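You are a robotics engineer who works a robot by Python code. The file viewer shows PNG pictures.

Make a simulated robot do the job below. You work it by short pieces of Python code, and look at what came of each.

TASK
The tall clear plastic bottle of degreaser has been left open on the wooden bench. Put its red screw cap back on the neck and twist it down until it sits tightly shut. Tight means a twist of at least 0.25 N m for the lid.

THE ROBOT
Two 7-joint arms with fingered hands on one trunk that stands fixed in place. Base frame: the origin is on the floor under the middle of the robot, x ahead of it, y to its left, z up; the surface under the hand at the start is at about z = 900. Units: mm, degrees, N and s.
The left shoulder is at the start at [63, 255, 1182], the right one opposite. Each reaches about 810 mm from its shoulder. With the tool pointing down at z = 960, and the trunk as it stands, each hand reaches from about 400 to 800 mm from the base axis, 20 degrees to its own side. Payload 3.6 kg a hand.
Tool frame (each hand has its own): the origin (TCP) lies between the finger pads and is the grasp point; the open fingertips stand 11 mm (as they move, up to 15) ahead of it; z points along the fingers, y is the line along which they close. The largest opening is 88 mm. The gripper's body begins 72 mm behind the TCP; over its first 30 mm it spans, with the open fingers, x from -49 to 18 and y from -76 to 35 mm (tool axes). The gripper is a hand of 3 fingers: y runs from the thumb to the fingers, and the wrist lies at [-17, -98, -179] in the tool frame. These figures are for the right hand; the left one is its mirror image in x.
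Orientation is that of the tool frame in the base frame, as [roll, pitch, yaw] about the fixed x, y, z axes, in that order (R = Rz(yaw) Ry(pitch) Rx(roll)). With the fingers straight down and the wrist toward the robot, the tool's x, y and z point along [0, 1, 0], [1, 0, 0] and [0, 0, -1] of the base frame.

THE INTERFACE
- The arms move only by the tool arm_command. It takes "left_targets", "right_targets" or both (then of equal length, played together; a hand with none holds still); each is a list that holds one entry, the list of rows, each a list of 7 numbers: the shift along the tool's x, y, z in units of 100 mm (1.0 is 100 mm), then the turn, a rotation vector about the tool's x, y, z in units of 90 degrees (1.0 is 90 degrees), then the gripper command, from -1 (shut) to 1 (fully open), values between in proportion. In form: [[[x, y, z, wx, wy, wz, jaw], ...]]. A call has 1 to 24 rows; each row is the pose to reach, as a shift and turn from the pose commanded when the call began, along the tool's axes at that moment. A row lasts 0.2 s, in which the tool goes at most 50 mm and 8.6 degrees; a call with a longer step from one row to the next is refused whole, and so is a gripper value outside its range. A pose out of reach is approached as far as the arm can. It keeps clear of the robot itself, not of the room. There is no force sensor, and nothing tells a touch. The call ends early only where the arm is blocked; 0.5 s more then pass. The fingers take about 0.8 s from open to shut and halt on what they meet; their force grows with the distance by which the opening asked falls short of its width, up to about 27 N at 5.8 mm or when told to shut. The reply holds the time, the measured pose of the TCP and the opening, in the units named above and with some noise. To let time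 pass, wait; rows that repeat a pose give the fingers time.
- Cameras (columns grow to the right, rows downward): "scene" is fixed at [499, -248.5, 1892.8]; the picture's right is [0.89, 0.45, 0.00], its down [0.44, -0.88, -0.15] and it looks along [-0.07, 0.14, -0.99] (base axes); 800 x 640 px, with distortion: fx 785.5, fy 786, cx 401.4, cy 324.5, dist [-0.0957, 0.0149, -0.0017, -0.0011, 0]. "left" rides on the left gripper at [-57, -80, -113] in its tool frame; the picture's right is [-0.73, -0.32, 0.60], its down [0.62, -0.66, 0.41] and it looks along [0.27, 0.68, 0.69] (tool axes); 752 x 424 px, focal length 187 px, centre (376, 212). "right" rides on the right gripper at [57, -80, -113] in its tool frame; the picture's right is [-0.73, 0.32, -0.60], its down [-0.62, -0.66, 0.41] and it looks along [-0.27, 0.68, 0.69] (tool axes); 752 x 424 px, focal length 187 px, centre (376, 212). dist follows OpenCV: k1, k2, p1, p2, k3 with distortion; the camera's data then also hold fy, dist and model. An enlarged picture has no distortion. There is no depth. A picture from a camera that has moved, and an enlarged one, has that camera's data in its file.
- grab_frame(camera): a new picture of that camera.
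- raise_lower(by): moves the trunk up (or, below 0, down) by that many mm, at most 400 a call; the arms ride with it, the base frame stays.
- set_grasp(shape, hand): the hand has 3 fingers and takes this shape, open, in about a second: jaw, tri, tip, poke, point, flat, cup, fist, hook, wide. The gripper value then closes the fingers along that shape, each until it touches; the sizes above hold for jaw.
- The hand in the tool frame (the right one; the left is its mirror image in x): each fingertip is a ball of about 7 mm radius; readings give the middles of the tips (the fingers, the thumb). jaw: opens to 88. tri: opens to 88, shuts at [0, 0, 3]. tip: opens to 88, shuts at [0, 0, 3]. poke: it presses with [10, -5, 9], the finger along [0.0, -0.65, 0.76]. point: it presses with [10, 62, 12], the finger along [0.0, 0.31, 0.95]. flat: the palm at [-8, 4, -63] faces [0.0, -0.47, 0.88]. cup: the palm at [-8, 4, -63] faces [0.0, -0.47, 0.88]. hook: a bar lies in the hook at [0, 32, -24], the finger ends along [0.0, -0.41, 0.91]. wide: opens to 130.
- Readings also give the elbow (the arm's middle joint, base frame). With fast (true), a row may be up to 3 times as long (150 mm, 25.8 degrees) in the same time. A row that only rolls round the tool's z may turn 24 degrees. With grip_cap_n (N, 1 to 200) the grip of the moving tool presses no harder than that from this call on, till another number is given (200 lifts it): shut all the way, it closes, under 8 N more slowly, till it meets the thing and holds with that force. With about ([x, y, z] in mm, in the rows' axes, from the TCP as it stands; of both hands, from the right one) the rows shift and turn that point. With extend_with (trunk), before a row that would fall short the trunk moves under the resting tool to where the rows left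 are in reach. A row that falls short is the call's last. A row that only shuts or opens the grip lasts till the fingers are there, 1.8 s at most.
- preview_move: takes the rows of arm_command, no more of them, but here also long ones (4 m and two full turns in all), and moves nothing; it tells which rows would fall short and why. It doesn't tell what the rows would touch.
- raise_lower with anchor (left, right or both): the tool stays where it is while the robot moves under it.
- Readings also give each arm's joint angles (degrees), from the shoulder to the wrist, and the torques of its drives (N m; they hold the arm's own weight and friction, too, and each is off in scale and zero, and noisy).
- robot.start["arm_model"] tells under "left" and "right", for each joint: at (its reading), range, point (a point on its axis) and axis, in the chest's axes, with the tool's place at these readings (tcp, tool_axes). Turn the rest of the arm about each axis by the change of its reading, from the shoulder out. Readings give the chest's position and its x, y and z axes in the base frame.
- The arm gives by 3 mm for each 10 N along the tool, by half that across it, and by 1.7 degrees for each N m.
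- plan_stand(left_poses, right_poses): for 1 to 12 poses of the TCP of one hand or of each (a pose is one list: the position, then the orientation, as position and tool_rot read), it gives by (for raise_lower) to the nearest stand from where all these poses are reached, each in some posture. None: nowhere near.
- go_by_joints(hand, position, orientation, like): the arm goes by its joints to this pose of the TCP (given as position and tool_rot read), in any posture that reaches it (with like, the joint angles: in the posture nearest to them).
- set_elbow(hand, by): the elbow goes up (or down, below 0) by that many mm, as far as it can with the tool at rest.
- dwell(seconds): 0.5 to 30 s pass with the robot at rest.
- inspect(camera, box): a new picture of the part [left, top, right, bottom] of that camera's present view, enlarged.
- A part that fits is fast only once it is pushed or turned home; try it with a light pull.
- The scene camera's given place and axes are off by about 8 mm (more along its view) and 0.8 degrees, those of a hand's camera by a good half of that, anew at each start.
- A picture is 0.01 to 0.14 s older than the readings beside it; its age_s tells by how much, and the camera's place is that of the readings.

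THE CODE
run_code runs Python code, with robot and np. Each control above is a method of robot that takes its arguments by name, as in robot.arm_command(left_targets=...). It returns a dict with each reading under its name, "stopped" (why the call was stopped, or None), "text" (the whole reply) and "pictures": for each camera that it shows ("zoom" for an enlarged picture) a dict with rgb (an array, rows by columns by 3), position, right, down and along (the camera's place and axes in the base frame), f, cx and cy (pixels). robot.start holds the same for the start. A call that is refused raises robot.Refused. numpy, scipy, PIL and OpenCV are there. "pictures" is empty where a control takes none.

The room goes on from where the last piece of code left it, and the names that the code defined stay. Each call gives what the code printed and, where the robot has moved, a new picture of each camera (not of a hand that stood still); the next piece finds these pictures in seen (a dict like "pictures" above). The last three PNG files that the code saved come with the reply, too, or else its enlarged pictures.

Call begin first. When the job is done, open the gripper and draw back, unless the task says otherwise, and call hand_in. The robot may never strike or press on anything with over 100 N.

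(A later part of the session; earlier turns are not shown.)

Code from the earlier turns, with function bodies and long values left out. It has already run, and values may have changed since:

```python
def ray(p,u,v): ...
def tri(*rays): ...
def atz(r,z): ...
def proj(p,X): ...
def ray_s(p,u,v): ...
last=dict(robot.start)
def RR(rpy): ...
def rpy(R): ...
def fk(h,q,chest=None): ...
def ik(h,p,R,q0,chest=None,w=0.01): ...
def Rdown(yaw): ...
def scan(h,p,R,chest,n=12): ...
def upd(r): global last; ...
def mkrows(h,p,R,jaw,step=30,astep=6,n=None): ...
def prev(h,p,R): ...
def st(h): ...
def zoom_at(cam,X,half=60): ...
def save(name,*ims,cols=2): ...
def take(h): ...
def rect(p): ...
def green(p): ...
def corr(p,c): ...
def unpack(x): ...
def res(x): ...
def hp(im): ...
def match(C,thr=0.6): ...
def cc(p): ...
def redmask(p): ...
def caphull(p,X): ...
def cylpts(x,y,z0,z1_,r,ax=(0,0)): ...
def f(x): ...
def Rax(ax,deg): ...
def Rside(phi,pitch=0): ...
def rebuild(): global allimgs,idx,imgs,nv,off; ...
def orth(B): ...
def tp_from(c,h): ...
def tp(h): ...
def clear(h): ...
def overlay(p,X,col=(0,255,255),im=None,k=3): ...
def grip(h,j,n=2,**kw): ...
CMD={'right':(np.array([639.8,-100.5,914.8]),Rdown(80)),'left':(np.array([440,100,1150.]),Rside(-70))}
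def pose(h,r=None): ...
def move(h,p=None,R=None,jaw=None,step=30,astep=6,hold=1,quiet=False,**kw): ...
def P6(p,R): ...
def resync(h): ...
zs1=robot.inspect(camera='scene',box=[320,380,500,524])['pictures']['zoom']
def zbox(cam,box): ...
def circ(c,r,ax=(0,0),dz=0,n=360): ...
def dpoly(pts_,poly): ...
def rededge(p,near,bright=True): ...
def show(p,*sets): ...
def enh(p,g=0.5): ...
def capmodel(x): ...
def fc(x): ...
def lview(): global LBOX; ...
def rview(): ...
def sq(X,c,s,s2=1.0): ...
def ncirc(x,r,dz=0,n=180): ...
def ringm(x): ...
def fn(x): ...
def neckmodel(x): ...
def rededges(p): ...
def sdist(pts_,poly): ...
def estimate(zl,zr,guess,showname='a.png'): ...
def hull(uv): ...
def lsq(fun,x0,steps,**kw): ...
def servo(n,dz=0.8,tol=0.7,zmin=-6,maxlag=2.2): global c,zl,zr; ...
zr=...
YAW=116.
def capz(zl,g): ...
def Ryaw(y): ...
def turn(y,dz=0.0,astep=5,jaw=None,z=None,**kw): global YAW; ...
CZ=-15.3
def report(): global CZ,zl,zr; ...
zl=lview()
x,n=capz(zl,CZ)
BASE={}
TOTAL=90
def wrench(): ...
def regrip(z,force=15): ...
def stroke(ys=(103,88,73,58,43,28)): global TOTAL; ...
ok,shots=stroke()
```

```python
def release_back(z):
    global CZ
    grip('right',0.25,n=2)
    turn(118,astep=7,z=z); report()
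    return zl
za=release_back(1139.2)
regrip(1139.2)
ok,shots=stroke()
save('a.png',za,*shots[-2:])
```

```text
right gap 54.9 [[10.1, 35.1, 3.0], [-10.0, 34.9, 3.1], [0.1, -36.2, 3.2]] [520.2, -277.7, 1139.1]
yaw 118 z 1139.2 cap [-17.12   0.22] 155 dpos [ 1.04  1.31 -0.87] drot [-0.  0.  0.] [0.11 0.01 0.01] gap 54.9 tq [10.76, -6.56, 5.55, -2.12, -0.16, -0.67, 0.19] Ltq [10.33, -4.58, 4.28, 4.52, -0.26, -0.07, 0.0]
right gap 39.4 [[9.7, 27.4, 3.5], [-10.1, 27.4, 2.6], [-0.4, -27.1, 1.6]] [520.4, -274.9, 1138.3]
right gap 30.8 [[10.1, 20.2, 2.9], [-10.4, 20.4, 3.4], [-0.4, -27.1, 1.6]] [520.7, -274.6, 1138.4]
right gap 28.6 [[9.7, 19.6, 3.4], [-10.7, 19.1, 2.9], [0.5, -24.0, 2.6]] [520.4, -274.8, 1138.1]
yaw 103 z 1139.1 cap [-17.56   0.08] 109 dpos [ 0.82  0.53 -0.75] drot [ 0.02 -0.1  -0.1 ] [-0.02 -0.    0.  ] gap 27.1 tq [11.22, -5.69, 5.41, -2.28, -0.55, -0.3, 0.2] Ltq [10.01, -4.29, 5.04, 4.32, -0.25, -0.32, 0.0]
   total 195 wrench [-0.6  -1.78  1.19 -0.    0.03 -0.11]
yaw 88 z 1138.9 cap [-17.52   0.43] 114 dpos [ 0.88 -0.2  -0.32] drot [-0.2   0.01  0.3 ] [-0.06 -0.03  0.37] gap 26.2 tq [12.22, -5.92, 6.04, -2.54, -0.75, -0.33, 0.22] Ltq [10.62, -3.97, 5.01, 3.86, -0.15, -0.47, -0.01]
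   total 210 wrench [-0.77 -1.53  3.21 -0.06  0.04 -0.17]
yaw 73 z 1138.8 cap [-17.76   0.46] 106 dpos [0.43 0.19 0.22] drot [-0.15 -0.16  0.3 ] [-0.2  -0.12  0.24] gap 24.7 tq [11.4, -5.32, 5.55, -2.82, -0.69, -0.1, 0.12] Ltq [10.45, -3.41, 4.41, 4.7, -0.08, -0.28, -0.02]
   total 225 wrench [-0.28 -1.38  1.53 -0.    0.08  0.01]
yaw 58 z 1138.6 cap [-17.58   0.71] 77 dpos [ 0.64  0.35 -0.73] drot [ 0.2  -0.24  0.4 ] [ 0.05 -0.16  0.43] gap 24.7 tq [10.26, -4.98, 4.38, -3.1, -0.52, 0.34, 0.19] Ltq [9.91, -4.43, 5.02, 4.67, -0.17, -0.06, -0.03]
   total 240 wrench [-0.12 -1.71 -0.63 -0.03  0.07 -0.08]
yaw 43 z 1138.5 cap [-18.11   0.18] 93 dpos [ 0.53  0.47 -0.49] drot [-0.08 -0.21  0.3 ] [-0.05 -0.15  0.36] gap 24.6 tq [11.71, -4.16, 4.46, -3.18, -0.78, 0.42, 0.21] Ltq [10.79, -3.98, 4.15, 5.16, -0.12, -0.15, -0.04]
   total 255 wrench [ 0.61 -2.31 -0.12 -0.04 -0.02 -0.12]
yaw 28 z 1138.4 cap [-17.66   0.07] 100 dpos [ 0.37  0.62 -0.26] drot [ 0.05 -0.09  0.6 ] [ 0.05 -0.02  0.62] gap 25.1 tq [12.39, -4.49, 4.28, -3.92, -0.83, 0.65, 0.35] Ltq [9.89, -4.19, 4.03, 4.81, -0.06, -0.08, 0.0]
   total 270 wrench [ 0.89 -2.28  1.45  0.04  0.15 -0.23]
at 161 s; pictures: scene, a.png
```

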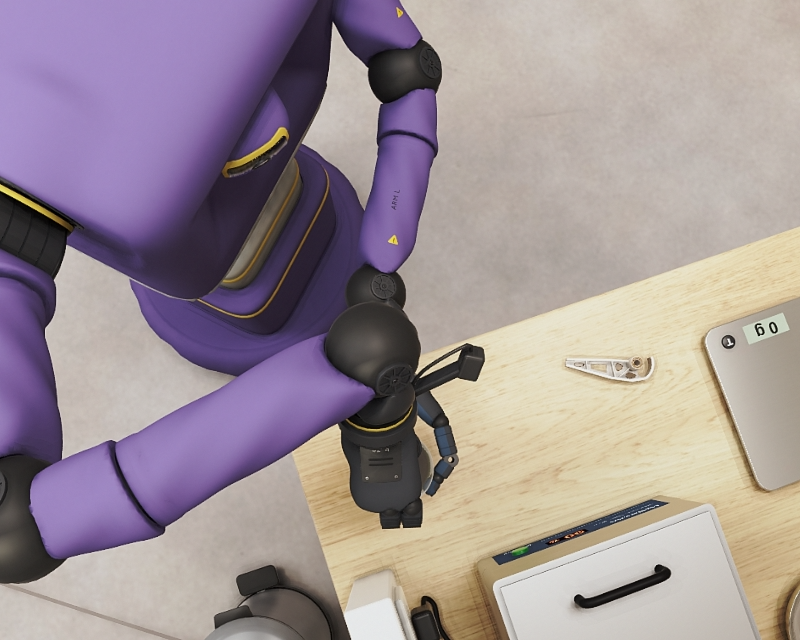

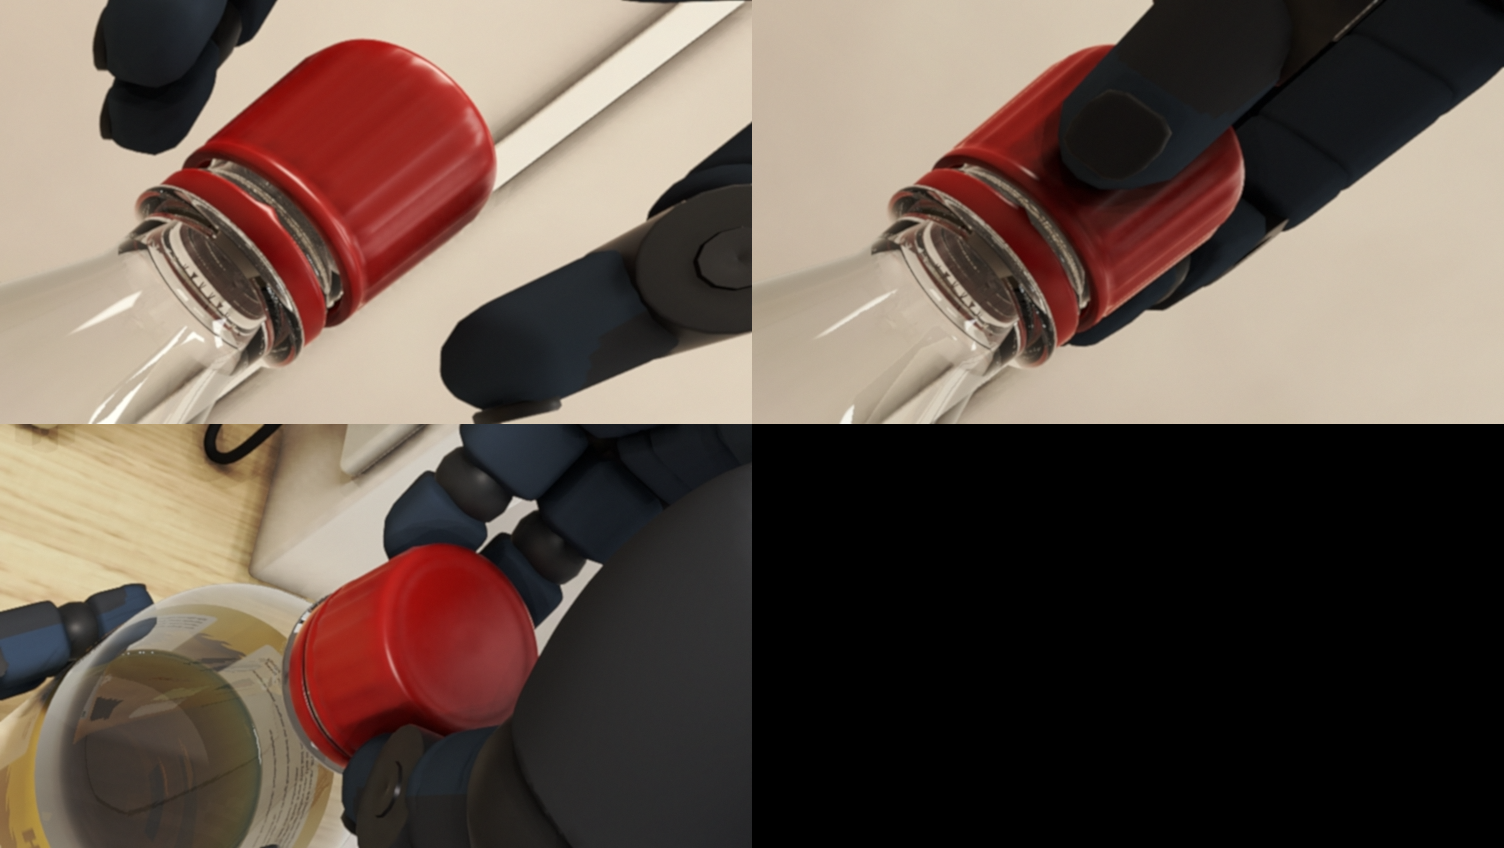

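```python
za=release_back(1138.6)
def label():
    return zbox('left',[250,130,480,260])
lab0=label()
# no-load readings for this part of the stroke
FB={}
for y in (113,108,103,98,93,88):
    e=turn(y); tq=np.array(last['right_joint torques']); FB[y]=(e,tq,np.array(last['right_joint angles'])); print(y,e[8].round(2),e[11].round(2),tq)
BASE_old=dict(BASE); BASE.update(FB)
regrip(1138.6,force=20)
def fine(ys,lim=0.42):
    global TOTAL
    for y in ys:
        d=YAW-y; e=turn(y,-0.14*d/15,hold=2); TOTAL+=d; report(); w=wrench(); print('   total',TOTAL,'wrench',w,'tips',last['right_fingertips'])
        if abs(w[5])>lim: print('twist reached'); break
fine((113,108,103))
lab1=label()
save('a.png',za,zl,lab0,lab1)
```

```text
right gap 54.1 [[10.3, 35.4, 2.8], [-9.8, 35.6, 3.0], [0.7, -36.5, 1.3]] [520.1, -277.3, 1138.9]
yaw 118 z 1138.6 cap [-17.86   0.2 ] 151 dpos [1.36 0.29 0.23] drot [-0.   0.   0.2] [-0.01 -0.1   0.19] gap 54.1 tq [10.63, -6.7, 5.39, -2.01, -0.14, -0.72, 0.2] Ltq [9.69, -5.23, 4.48, 4.69, -0.21, 0.1, -0.09]
113 0.1 0.19 [10.11 -5.55  5.33 -1.82 -0.23 -0.74  0.16]
108 0.4 0.24 [10.75 -6.89  5.63 -1.86 -0.23 -0.63  0.12]
103 0.1 0.13 [10.31 -6.09  5.29 -1.92 -0.28 -0.6   0.13]
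98 0.3 0.41 [10.72 -6.82  5.31 -2.48 -0.23 -0.61  0.19]
93 -0.0 0.1 [10.32 -6.79  5.22 -2.3  -0.41 -0.5   0.18]
88 0.1 0.21 [10.1  -6.73  5.21 -2.54 -0.3  -0.46  0.13]
right gap 39.3 [[9.6, 26.9, 2.8], [-10.0, 26.8, 2.7], [0.3, -27.9, 2.3]] [519.8, -275.8, 1138.2]
right gap 29.8 [[10.0, 20.9, 4.1], [-9.8, 21.3, 3.6], [0.6, -26.3, 1.4]] [520.0, -275.6, 1138.4]
right gap 26.6 [[9.6, 18.8, 3.5], [-9.5, 18.6, 3.1], [-1.9, -22.5, 3.0]] [519.9, -275.6, 1138.0]
yaw 113 z 1138.6 cap [-17.89   0.15] 138 dpos [-0.1   0.79  0.03] drot [-0.18 -0.08  0.1 ] [-0.03  0.08  0.1 ] gap 25.1 tq [9.3, -5.22, 4.9, -1.83, -0.07, -0.15, 0.11] Ltq [10.59, -3.62, 4.78, 4.7, -0.18, -0.17, 0.03]
   total 275 wrench [-2.23 -1.76 -0.62  0.02  0.06  0.02] tips [[9.6, 18.8, 3.5], [-9.5, 18.6, 3.1], [-1.9, -22.5, 1.8]]
yaw 108 z 1138.5 cap [-18.08   0.01] 132 dpos [-0.27  0.31 -0.92] drot [-0.13 -0.25  0.4 ] [-0.27  0.05  0.4 ] gap 24.5 tq [10.29, -5.04, 5.41, -2.49, -0.39, -0.37, 0.18] Ltq [10.58, -3.12, 4.68, 5.18, -0.1, -0.28, 0.05]
   total 280 wrench [-0.04 -1.97 -0.13  0.11  0.02 -0.08] tips [[9.6, 18.8, 3.5], [-9.5, 18.6, 3.1], [-2.7, -21.7, 1.5]]
yaw 103 z 1138.5 cap [-18.2   -0.12] 122 dpos [ 1.1  -1.16 -0.11] drot [-0.1  -0.02  0.7 ] [-0.05 -0.04  0.75] gap 22.0 tq [10.57, -5.89, 5.39, -3.3, -0.67, -0.25, 0.19] Ltq [9.83, -3.19, 4.32, 5.2, -0.13, -0.34, 0.05]
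   total 285 wrench [ 0.55 -2.69  1.33  0.02  0.1  -0.13] tips [[10.4, 17.7, 3.0], [-10.3, 18.3, 3.5], [-3.3, -23.8, 1.7]]
at 177 s; pictures: scene, right, a.png
```

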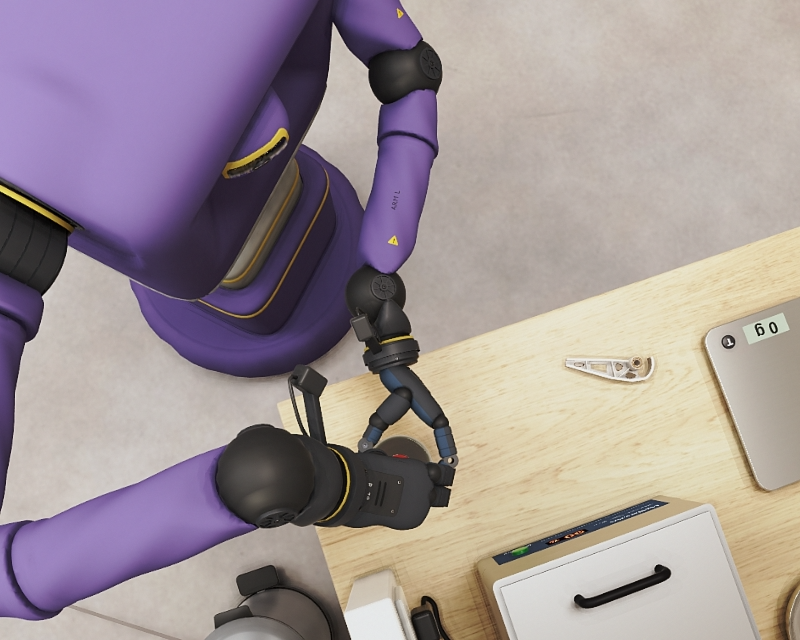

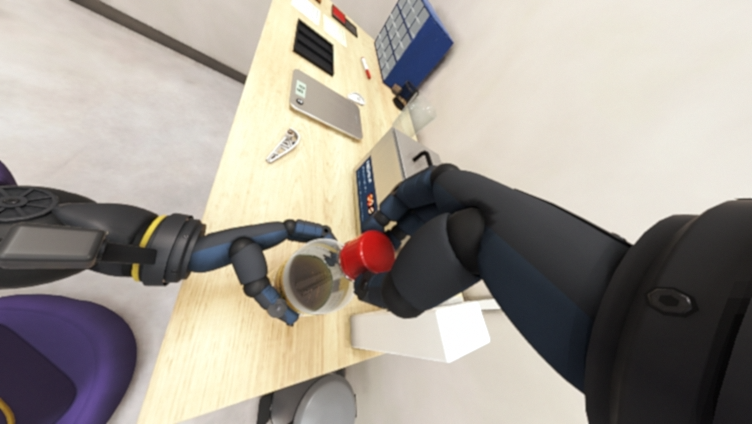

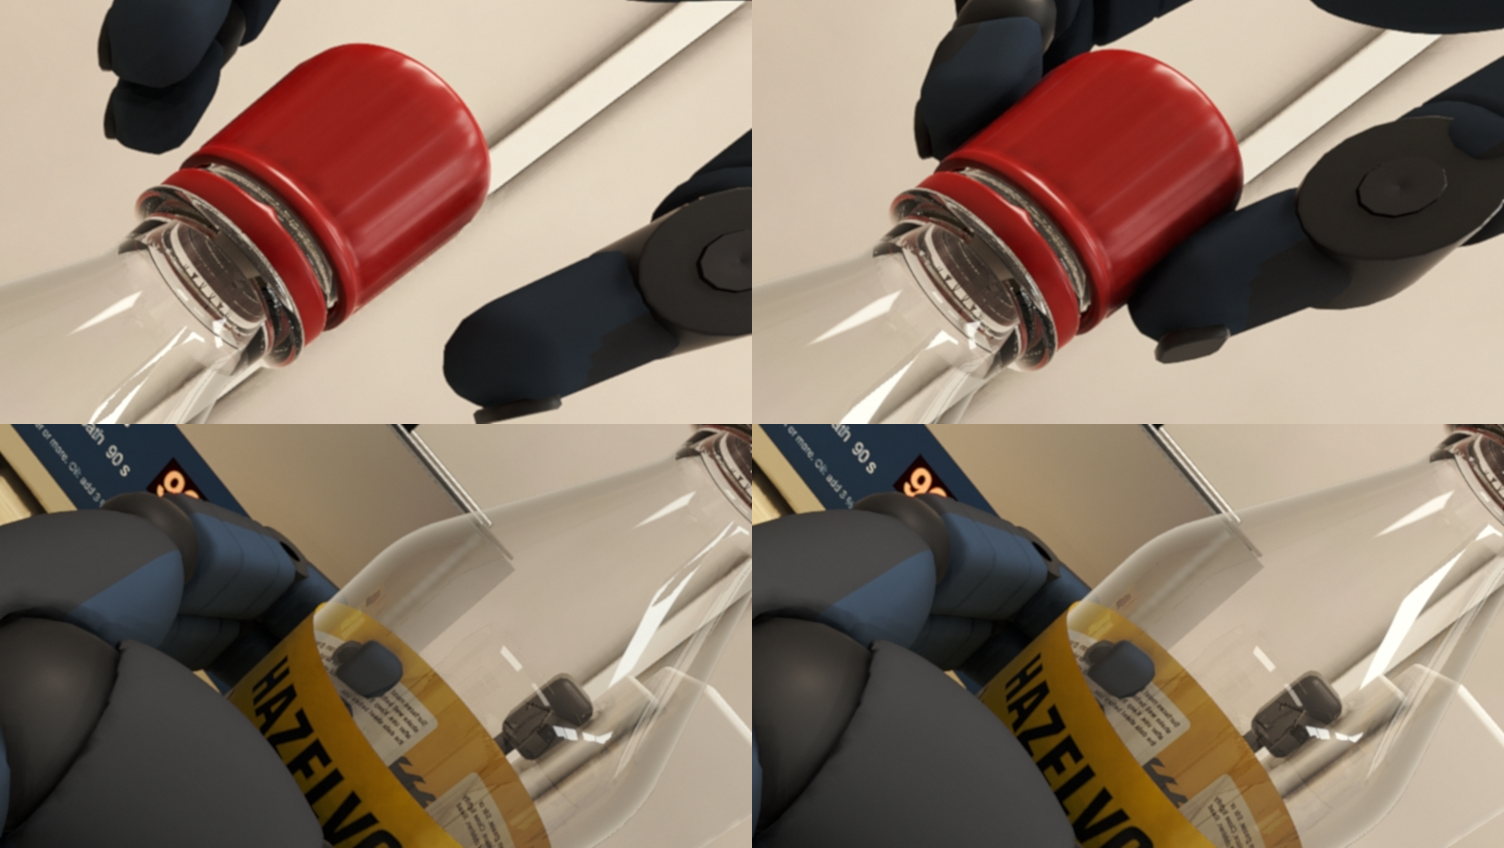

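```python
shots=[]
for y in (98,93,88):
    fine((y,)); shots+=[zl,zr]
    if abs(last['right_fingertips'][2][0])>8: break
lab2=label()
save('a.png',*shots,lab0,lab2)
```

```text
yaw 98 z 1138.4 cap [-18.22   0.11] 122 dpos [ 0.45 -0.86  0.62] drot [-0.3  -0.04  0.7 ] [-0.22 -0.13  0.75] gap 22.0 tq [10.84, -4.77, 5.07, -3.3, -0.79, -0.1, 0.27] Ltq [10.33, -3.41, 4.22, 5.03, -0.19, -0.46, 0.04]
   total 290 wrench [ 0.19 -3.2   0.46 -0.01 -0.06 -0.23] tips [[10.4, 17.7, 3.0], [-10.3, 18.3, 3.5], [-2.8, -22.0, 1.2]]
yaw 93 z 1138.4 cap [-17.86   0.75] 122 dpos [ 0.84 -0.61  0.6 ] drot [-0.   0.   0.8] [-0.08 -0.04  0.72] gap 21.6 tq [10.85, -6.05, 5.54, -3.26, -0.64, -0.18, 0.32] Ltq [10.53, -3.77, 3.96, 4.87, -0.15, -0.61, -0.1]
   total 295 wrench [-0.35 -1.91  1.75  0.04  0.05 -0.2 ] tips [[10.4, 17.7, 3.0], [-10.3, 18.3, 3.5], [-3.1, -23.0, 2.4]]
yaw 88 z 1138.3 cap [-18.07   0.89] 126 dpos [ 1.1  -1.27  0.67] drot [-0.3  -0.09  1.  ] [-0.17 -0.14  0.87] gap 21.6 tq [10.9, -5.75, 5.02, -3.24, -0.98, -0.05, 0.44] Ltq [10.28, -3.74, 3.78, 5.56, -0.25, -0.31, -0.13]
   total 300 wrench [ 1.07 -1.77  0.75 -0.11 -0.13 -0.51] tips [[10.4, 17.7, 3.0], [-10.3, 18.3, 3.5], [-3.1, -23.0, 2.4]]
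twist reached
at 179 s; pictures: scene, right, a.png
```

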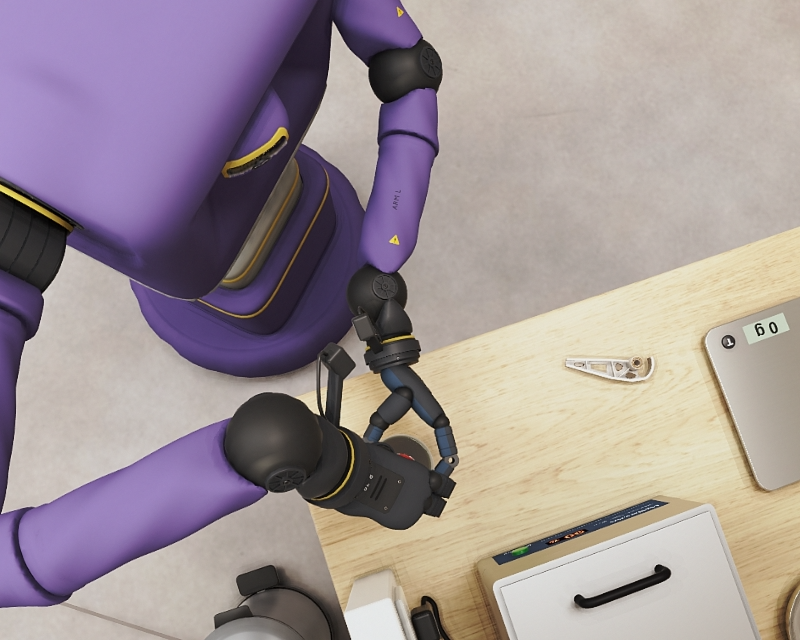

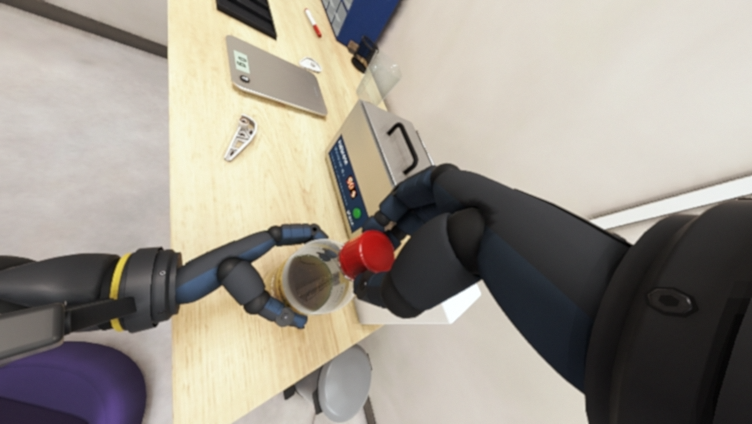

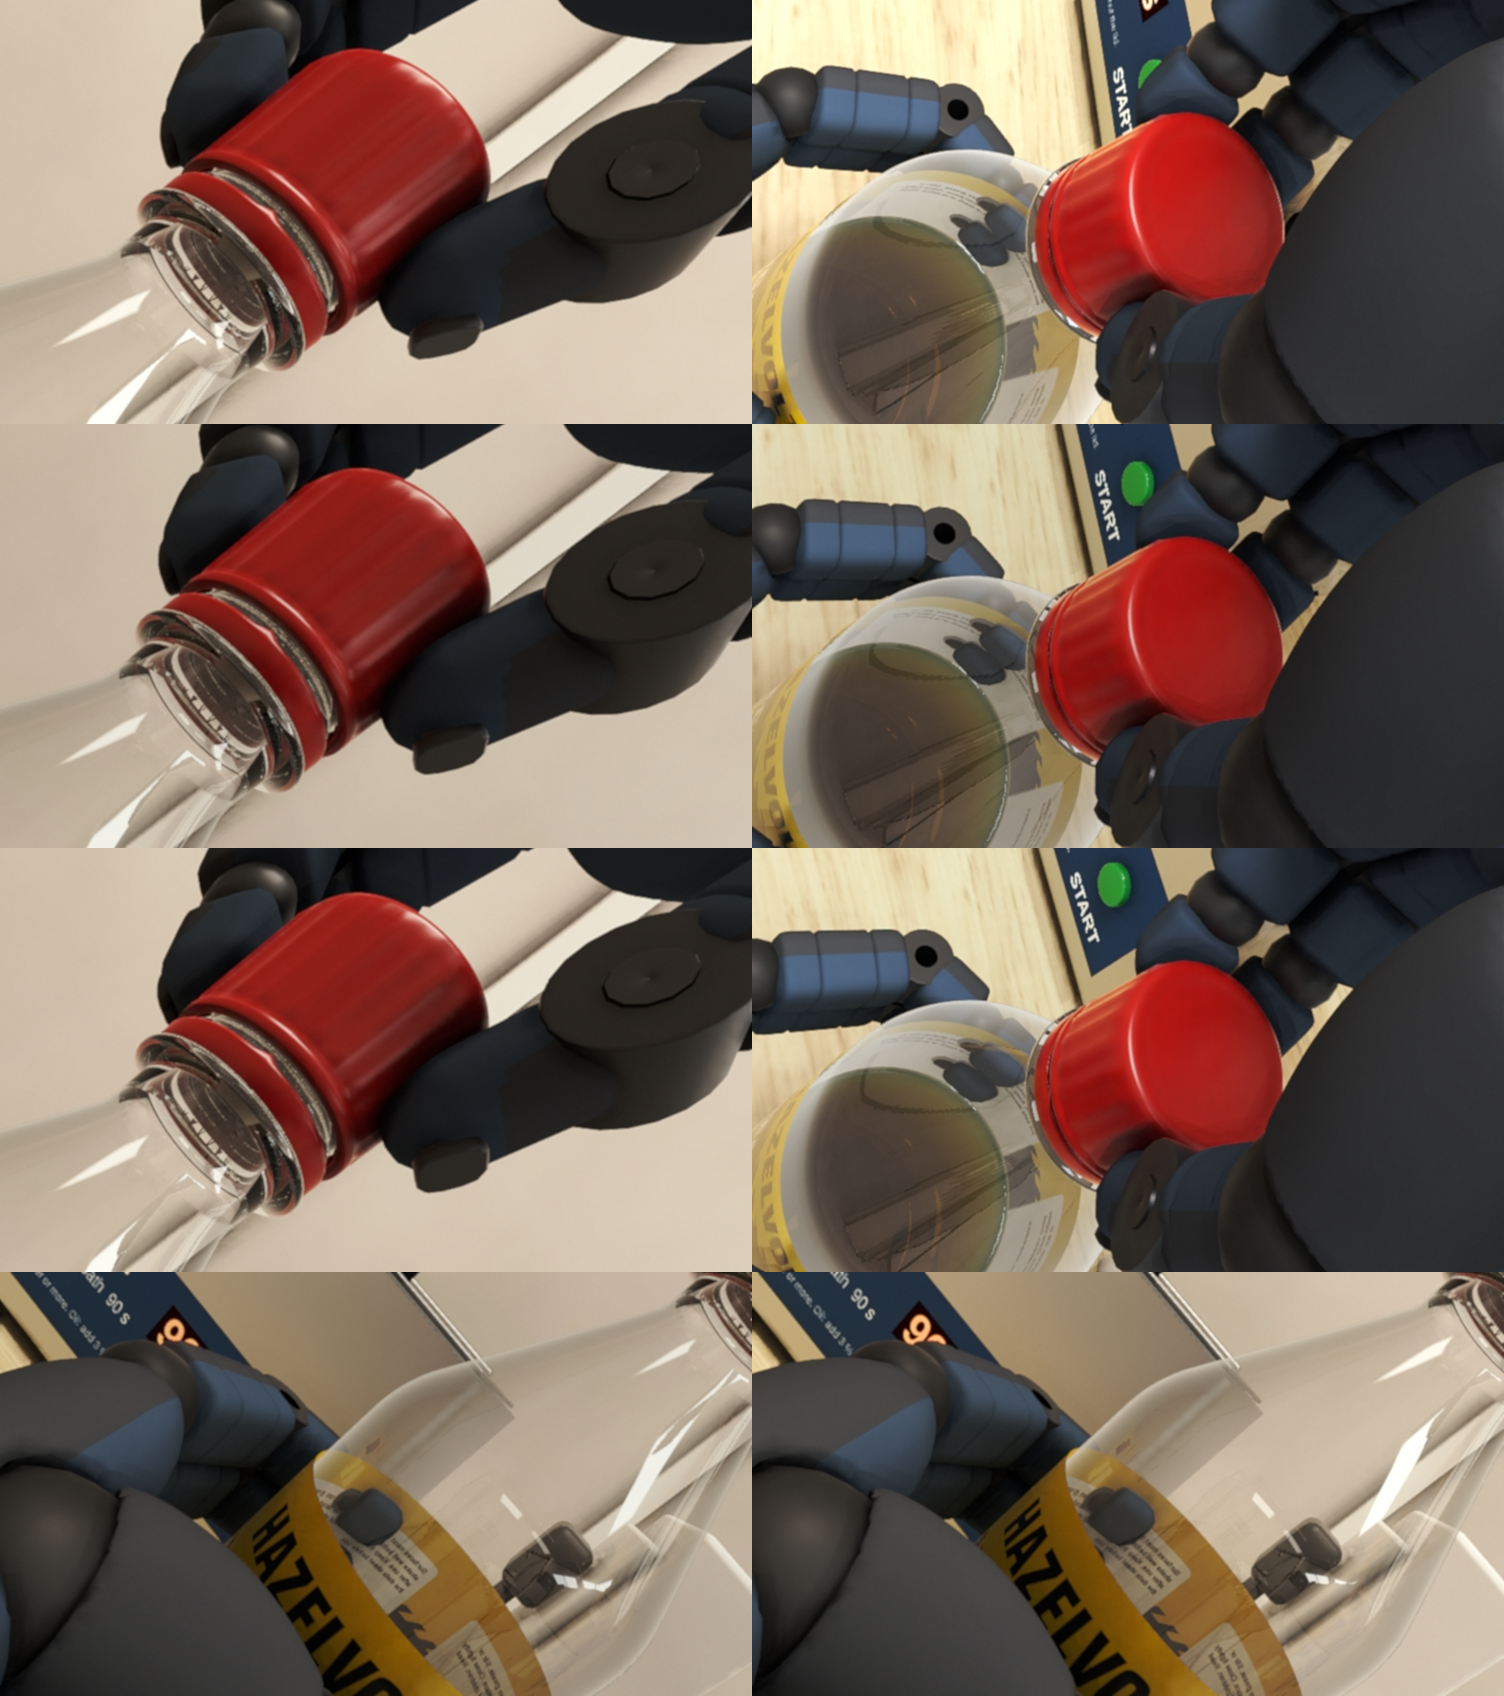

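```python
def avg(n=5):
    T_=[];Y=[]
    for k in range(n):
        upd(robot.dwell(seconds=0.5)); T_.append(last['right_joint torques']); Y.append(last['right_tool_rot'][2]-YAW)
    last['right_joint torques']=np.mean(T_,0); w=wrench()
    print('avg tq',np.mean(T_,0),'yaw lag',np.mean(Y).round(2),'wrench',w)
avg(3)
fine((84,),lim=1); avg(3)
lab3=label()
save('a.png',zl,zr,lab0,lab3)
```

```text
avg tq [10.75 -5.28  5.34 -3.4  -0.9  -0.13  0.41] yaw lag 1.0 wrench [ 0.93 -1.86  1.26 -0.04 -0.09 -0.42]
yaw 84 z 1138.3 cap [-17.95   1.  ] 124 dpos [ 0.46 -0.43  0.06] drot [0.01 0.1  1.  ] [0.06 0.12 1.08] gap 21.6 tq [11.15, -5.43, 5.41, -3.2, -0.74, -0.03, 0.35] Ltq [9.41, -4.12, 4.19, 5.13, -0.28, -0.35, -0.03]
   total 304 wrench [-0.37 -2.    1.84 -0.03 -0.07 -0.35] tips [[10.4, 17.7, 3.0], [-10.3, 18.3, 3.5], [-3.1, -23.0, 2.4]]
avg tq [11.02 -5.22  5.36 -3.38 -0.82 -0.06  0.4 ] yaw lag 1.1 wrench [ 0.3  -2.03  1.64 -0.02 -0.07 -0.4 ]
at 183 s; pictures: scene, right, a.png
```

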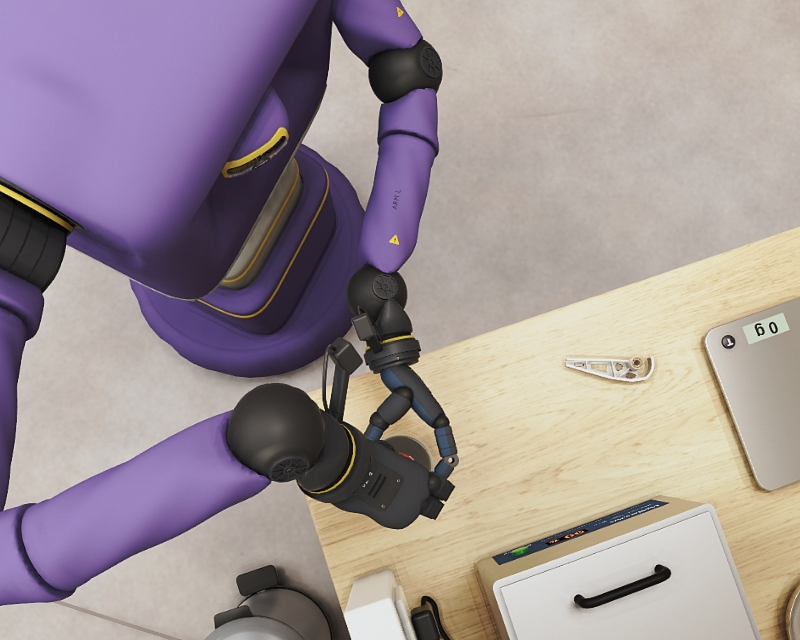

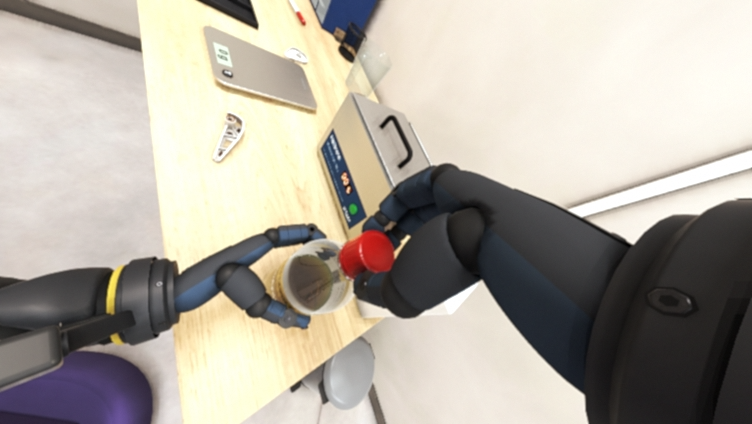

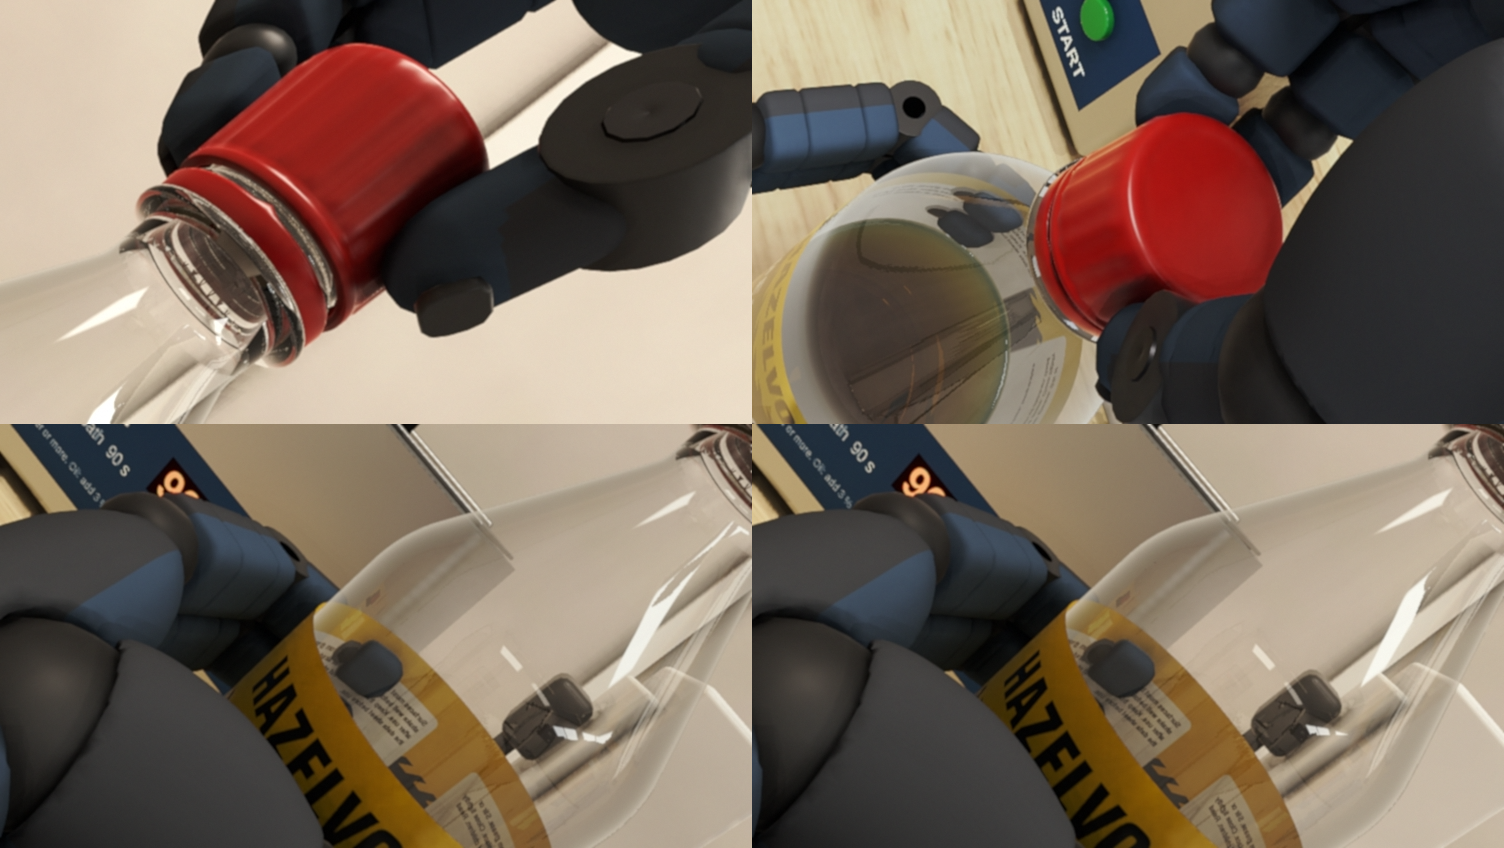

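```python
shots=[zr]
for y in (79,74):
    fine((y,),lim=1); avg(2); shots+=[zr]
    if abs(wrench()[5])>0.6: break
lab3=label()
save('a.png',*shots,zl,lab0,lab3)
```

```text
yaw 79 z 1138.2 cap [-18.1    0.94] 122 dpos [ 0.72 -0.87  0.43] drot [-0.2   0.04  1.1 ] [-0.09  0.06  1.11] gap 21.6 tq [11.1, -5.56, 5.13, -4.0, -0.98, 0.18, 0.5] Ltq [9.99, -4.48, 3.62, 5.27, -0.26, -0.14, -0.1]
   total 309 wrench [ 1.6  -2.15  1.1  -0.01  0.15 -0.47] tips [[10.4, 17.7, 3.0], [-10.3, 18.3, 3.5], [-4.2, -21.6, 1.9]]
avg tq [10.93 -4.68  5.05 -3.67 -1.    0.15  0.47] yaw lag 1.1 wrench [ 1.5  -2.21  0.65 -0.    0.08 -0.43]
yaw 74 z 1138.2 cap [-17.61   1.85] 125 dpos [ 0.99 -0.88  0.  ] drot [-0.19  0.05  0.9 ] [-0.23  0.02  0.97] gap 21.6 tq [10.85, -5.13, 4.22, -3.58, -1.12, 0.45, 0.47] Ltq [10.18, -3.96, 3.87, 4.73, -0.19, -0.33, -0.11]
   total 314 wrench [ 1.71 -3.11 -0.56 -0.09  0.04 -0.51] tips [[10.4, 17.7, 3.0], [-10.3, 18.3, 3.5], [-3.1, -22.0, 2.1]]
avg tq [10.57 -4.88  4.53 -3.75 -1.04  0.38  0.41] yaw lag 0.9 wrench [ 1.61 -3.17 -0.18 -0.03  0.09 -0.41]
at 186 s; pictures: scene, right, a.png
```

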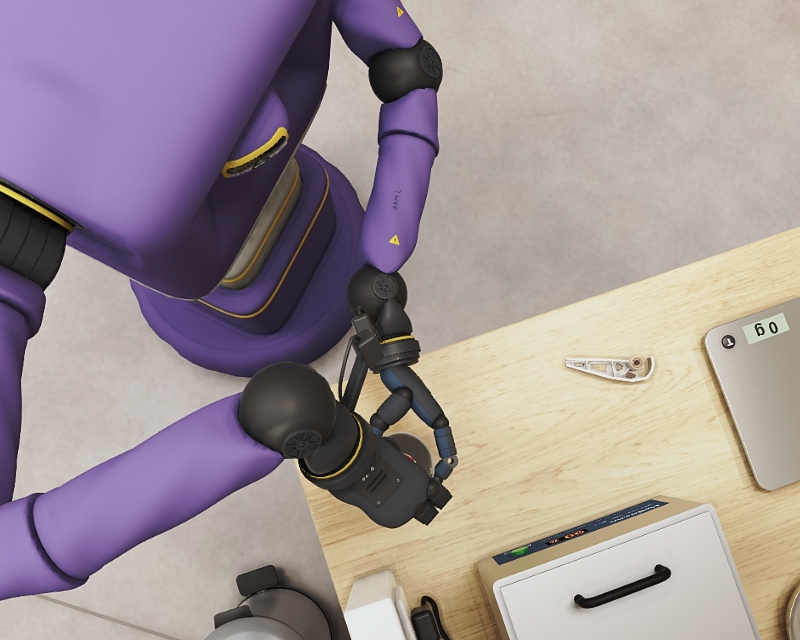

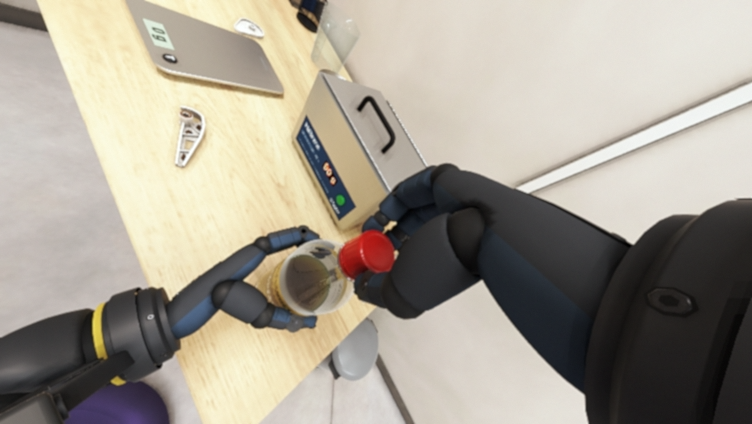

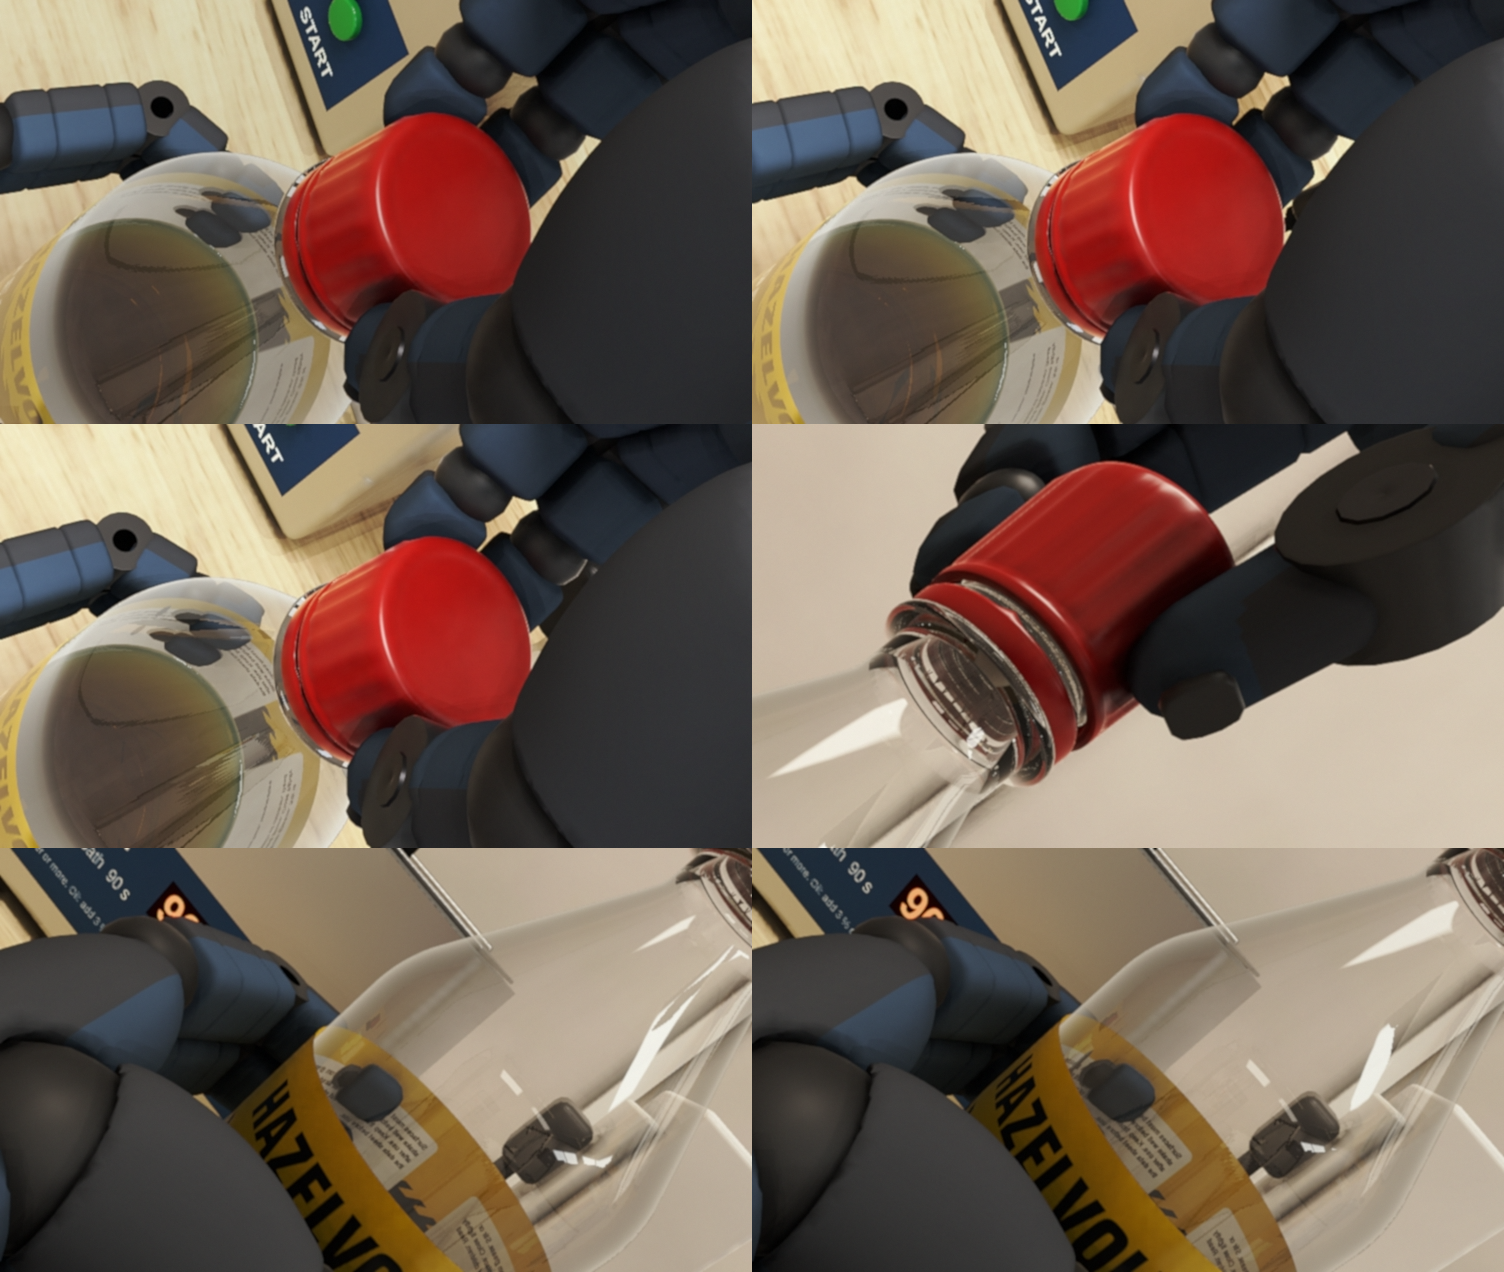

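```python
grip('right',0.3,n=3); avg(2)
zl=lview(); x,n=capz(zl,CZ); print('released cap',x,n); za=zl
move('right',CMD['right'][0]+[0,0,60],step=15)
move('right',(490,-370,1250),Rdown(95),jaw=1)
zb=zoom_at('right',[519,-277,1020],70)
zs2=zbox('scene',[320,380,500,524]); zl=lview()
zbase=zbox('left',[190,230,440,380])
save('a.png',za,zl,zb,zbase)
save('b.png',zs1,zs2)
```

```text
right gap 56.5 [[10.6, 36.3, 3.8], [-10.6, 35.4, 3.5], [-1.3, -37.1, 1.9]] [521.7, -277.2, 1138.6]
avg tq [10.46 -5.83  5.17 -2.5  -0.47 -0.35  0.17] yaw lag 0.1 wrench [ 0.58  0.09 -0.42  0.01  0.09 -0.01]
released cap [-16.77   2.33] 96
right cmd [ 520.24 -276.8  1198.19] dRead [-0.94 -0.1   0.91] dCam [ 0.07 -0.15  0.48] dRot [-0.45  0.07  0.11] gap 56.5 tq [10.6, -6.31, 5.03, -2.8, -0.5, -0.38, 0.19]
right cmd [ 490. -370. 1250.] dRead [-0.1  0.8  1. ] dCam [ 0.86  0.85 -0.21] dRot [ 0.12 -0.12  0.16] gap 82.8 tq [9.31, -9.75, 4.83, -1.85, -0.29, -0.6, 0.22]
at 192 s; pictures: scene, right, a.png, b.png
```

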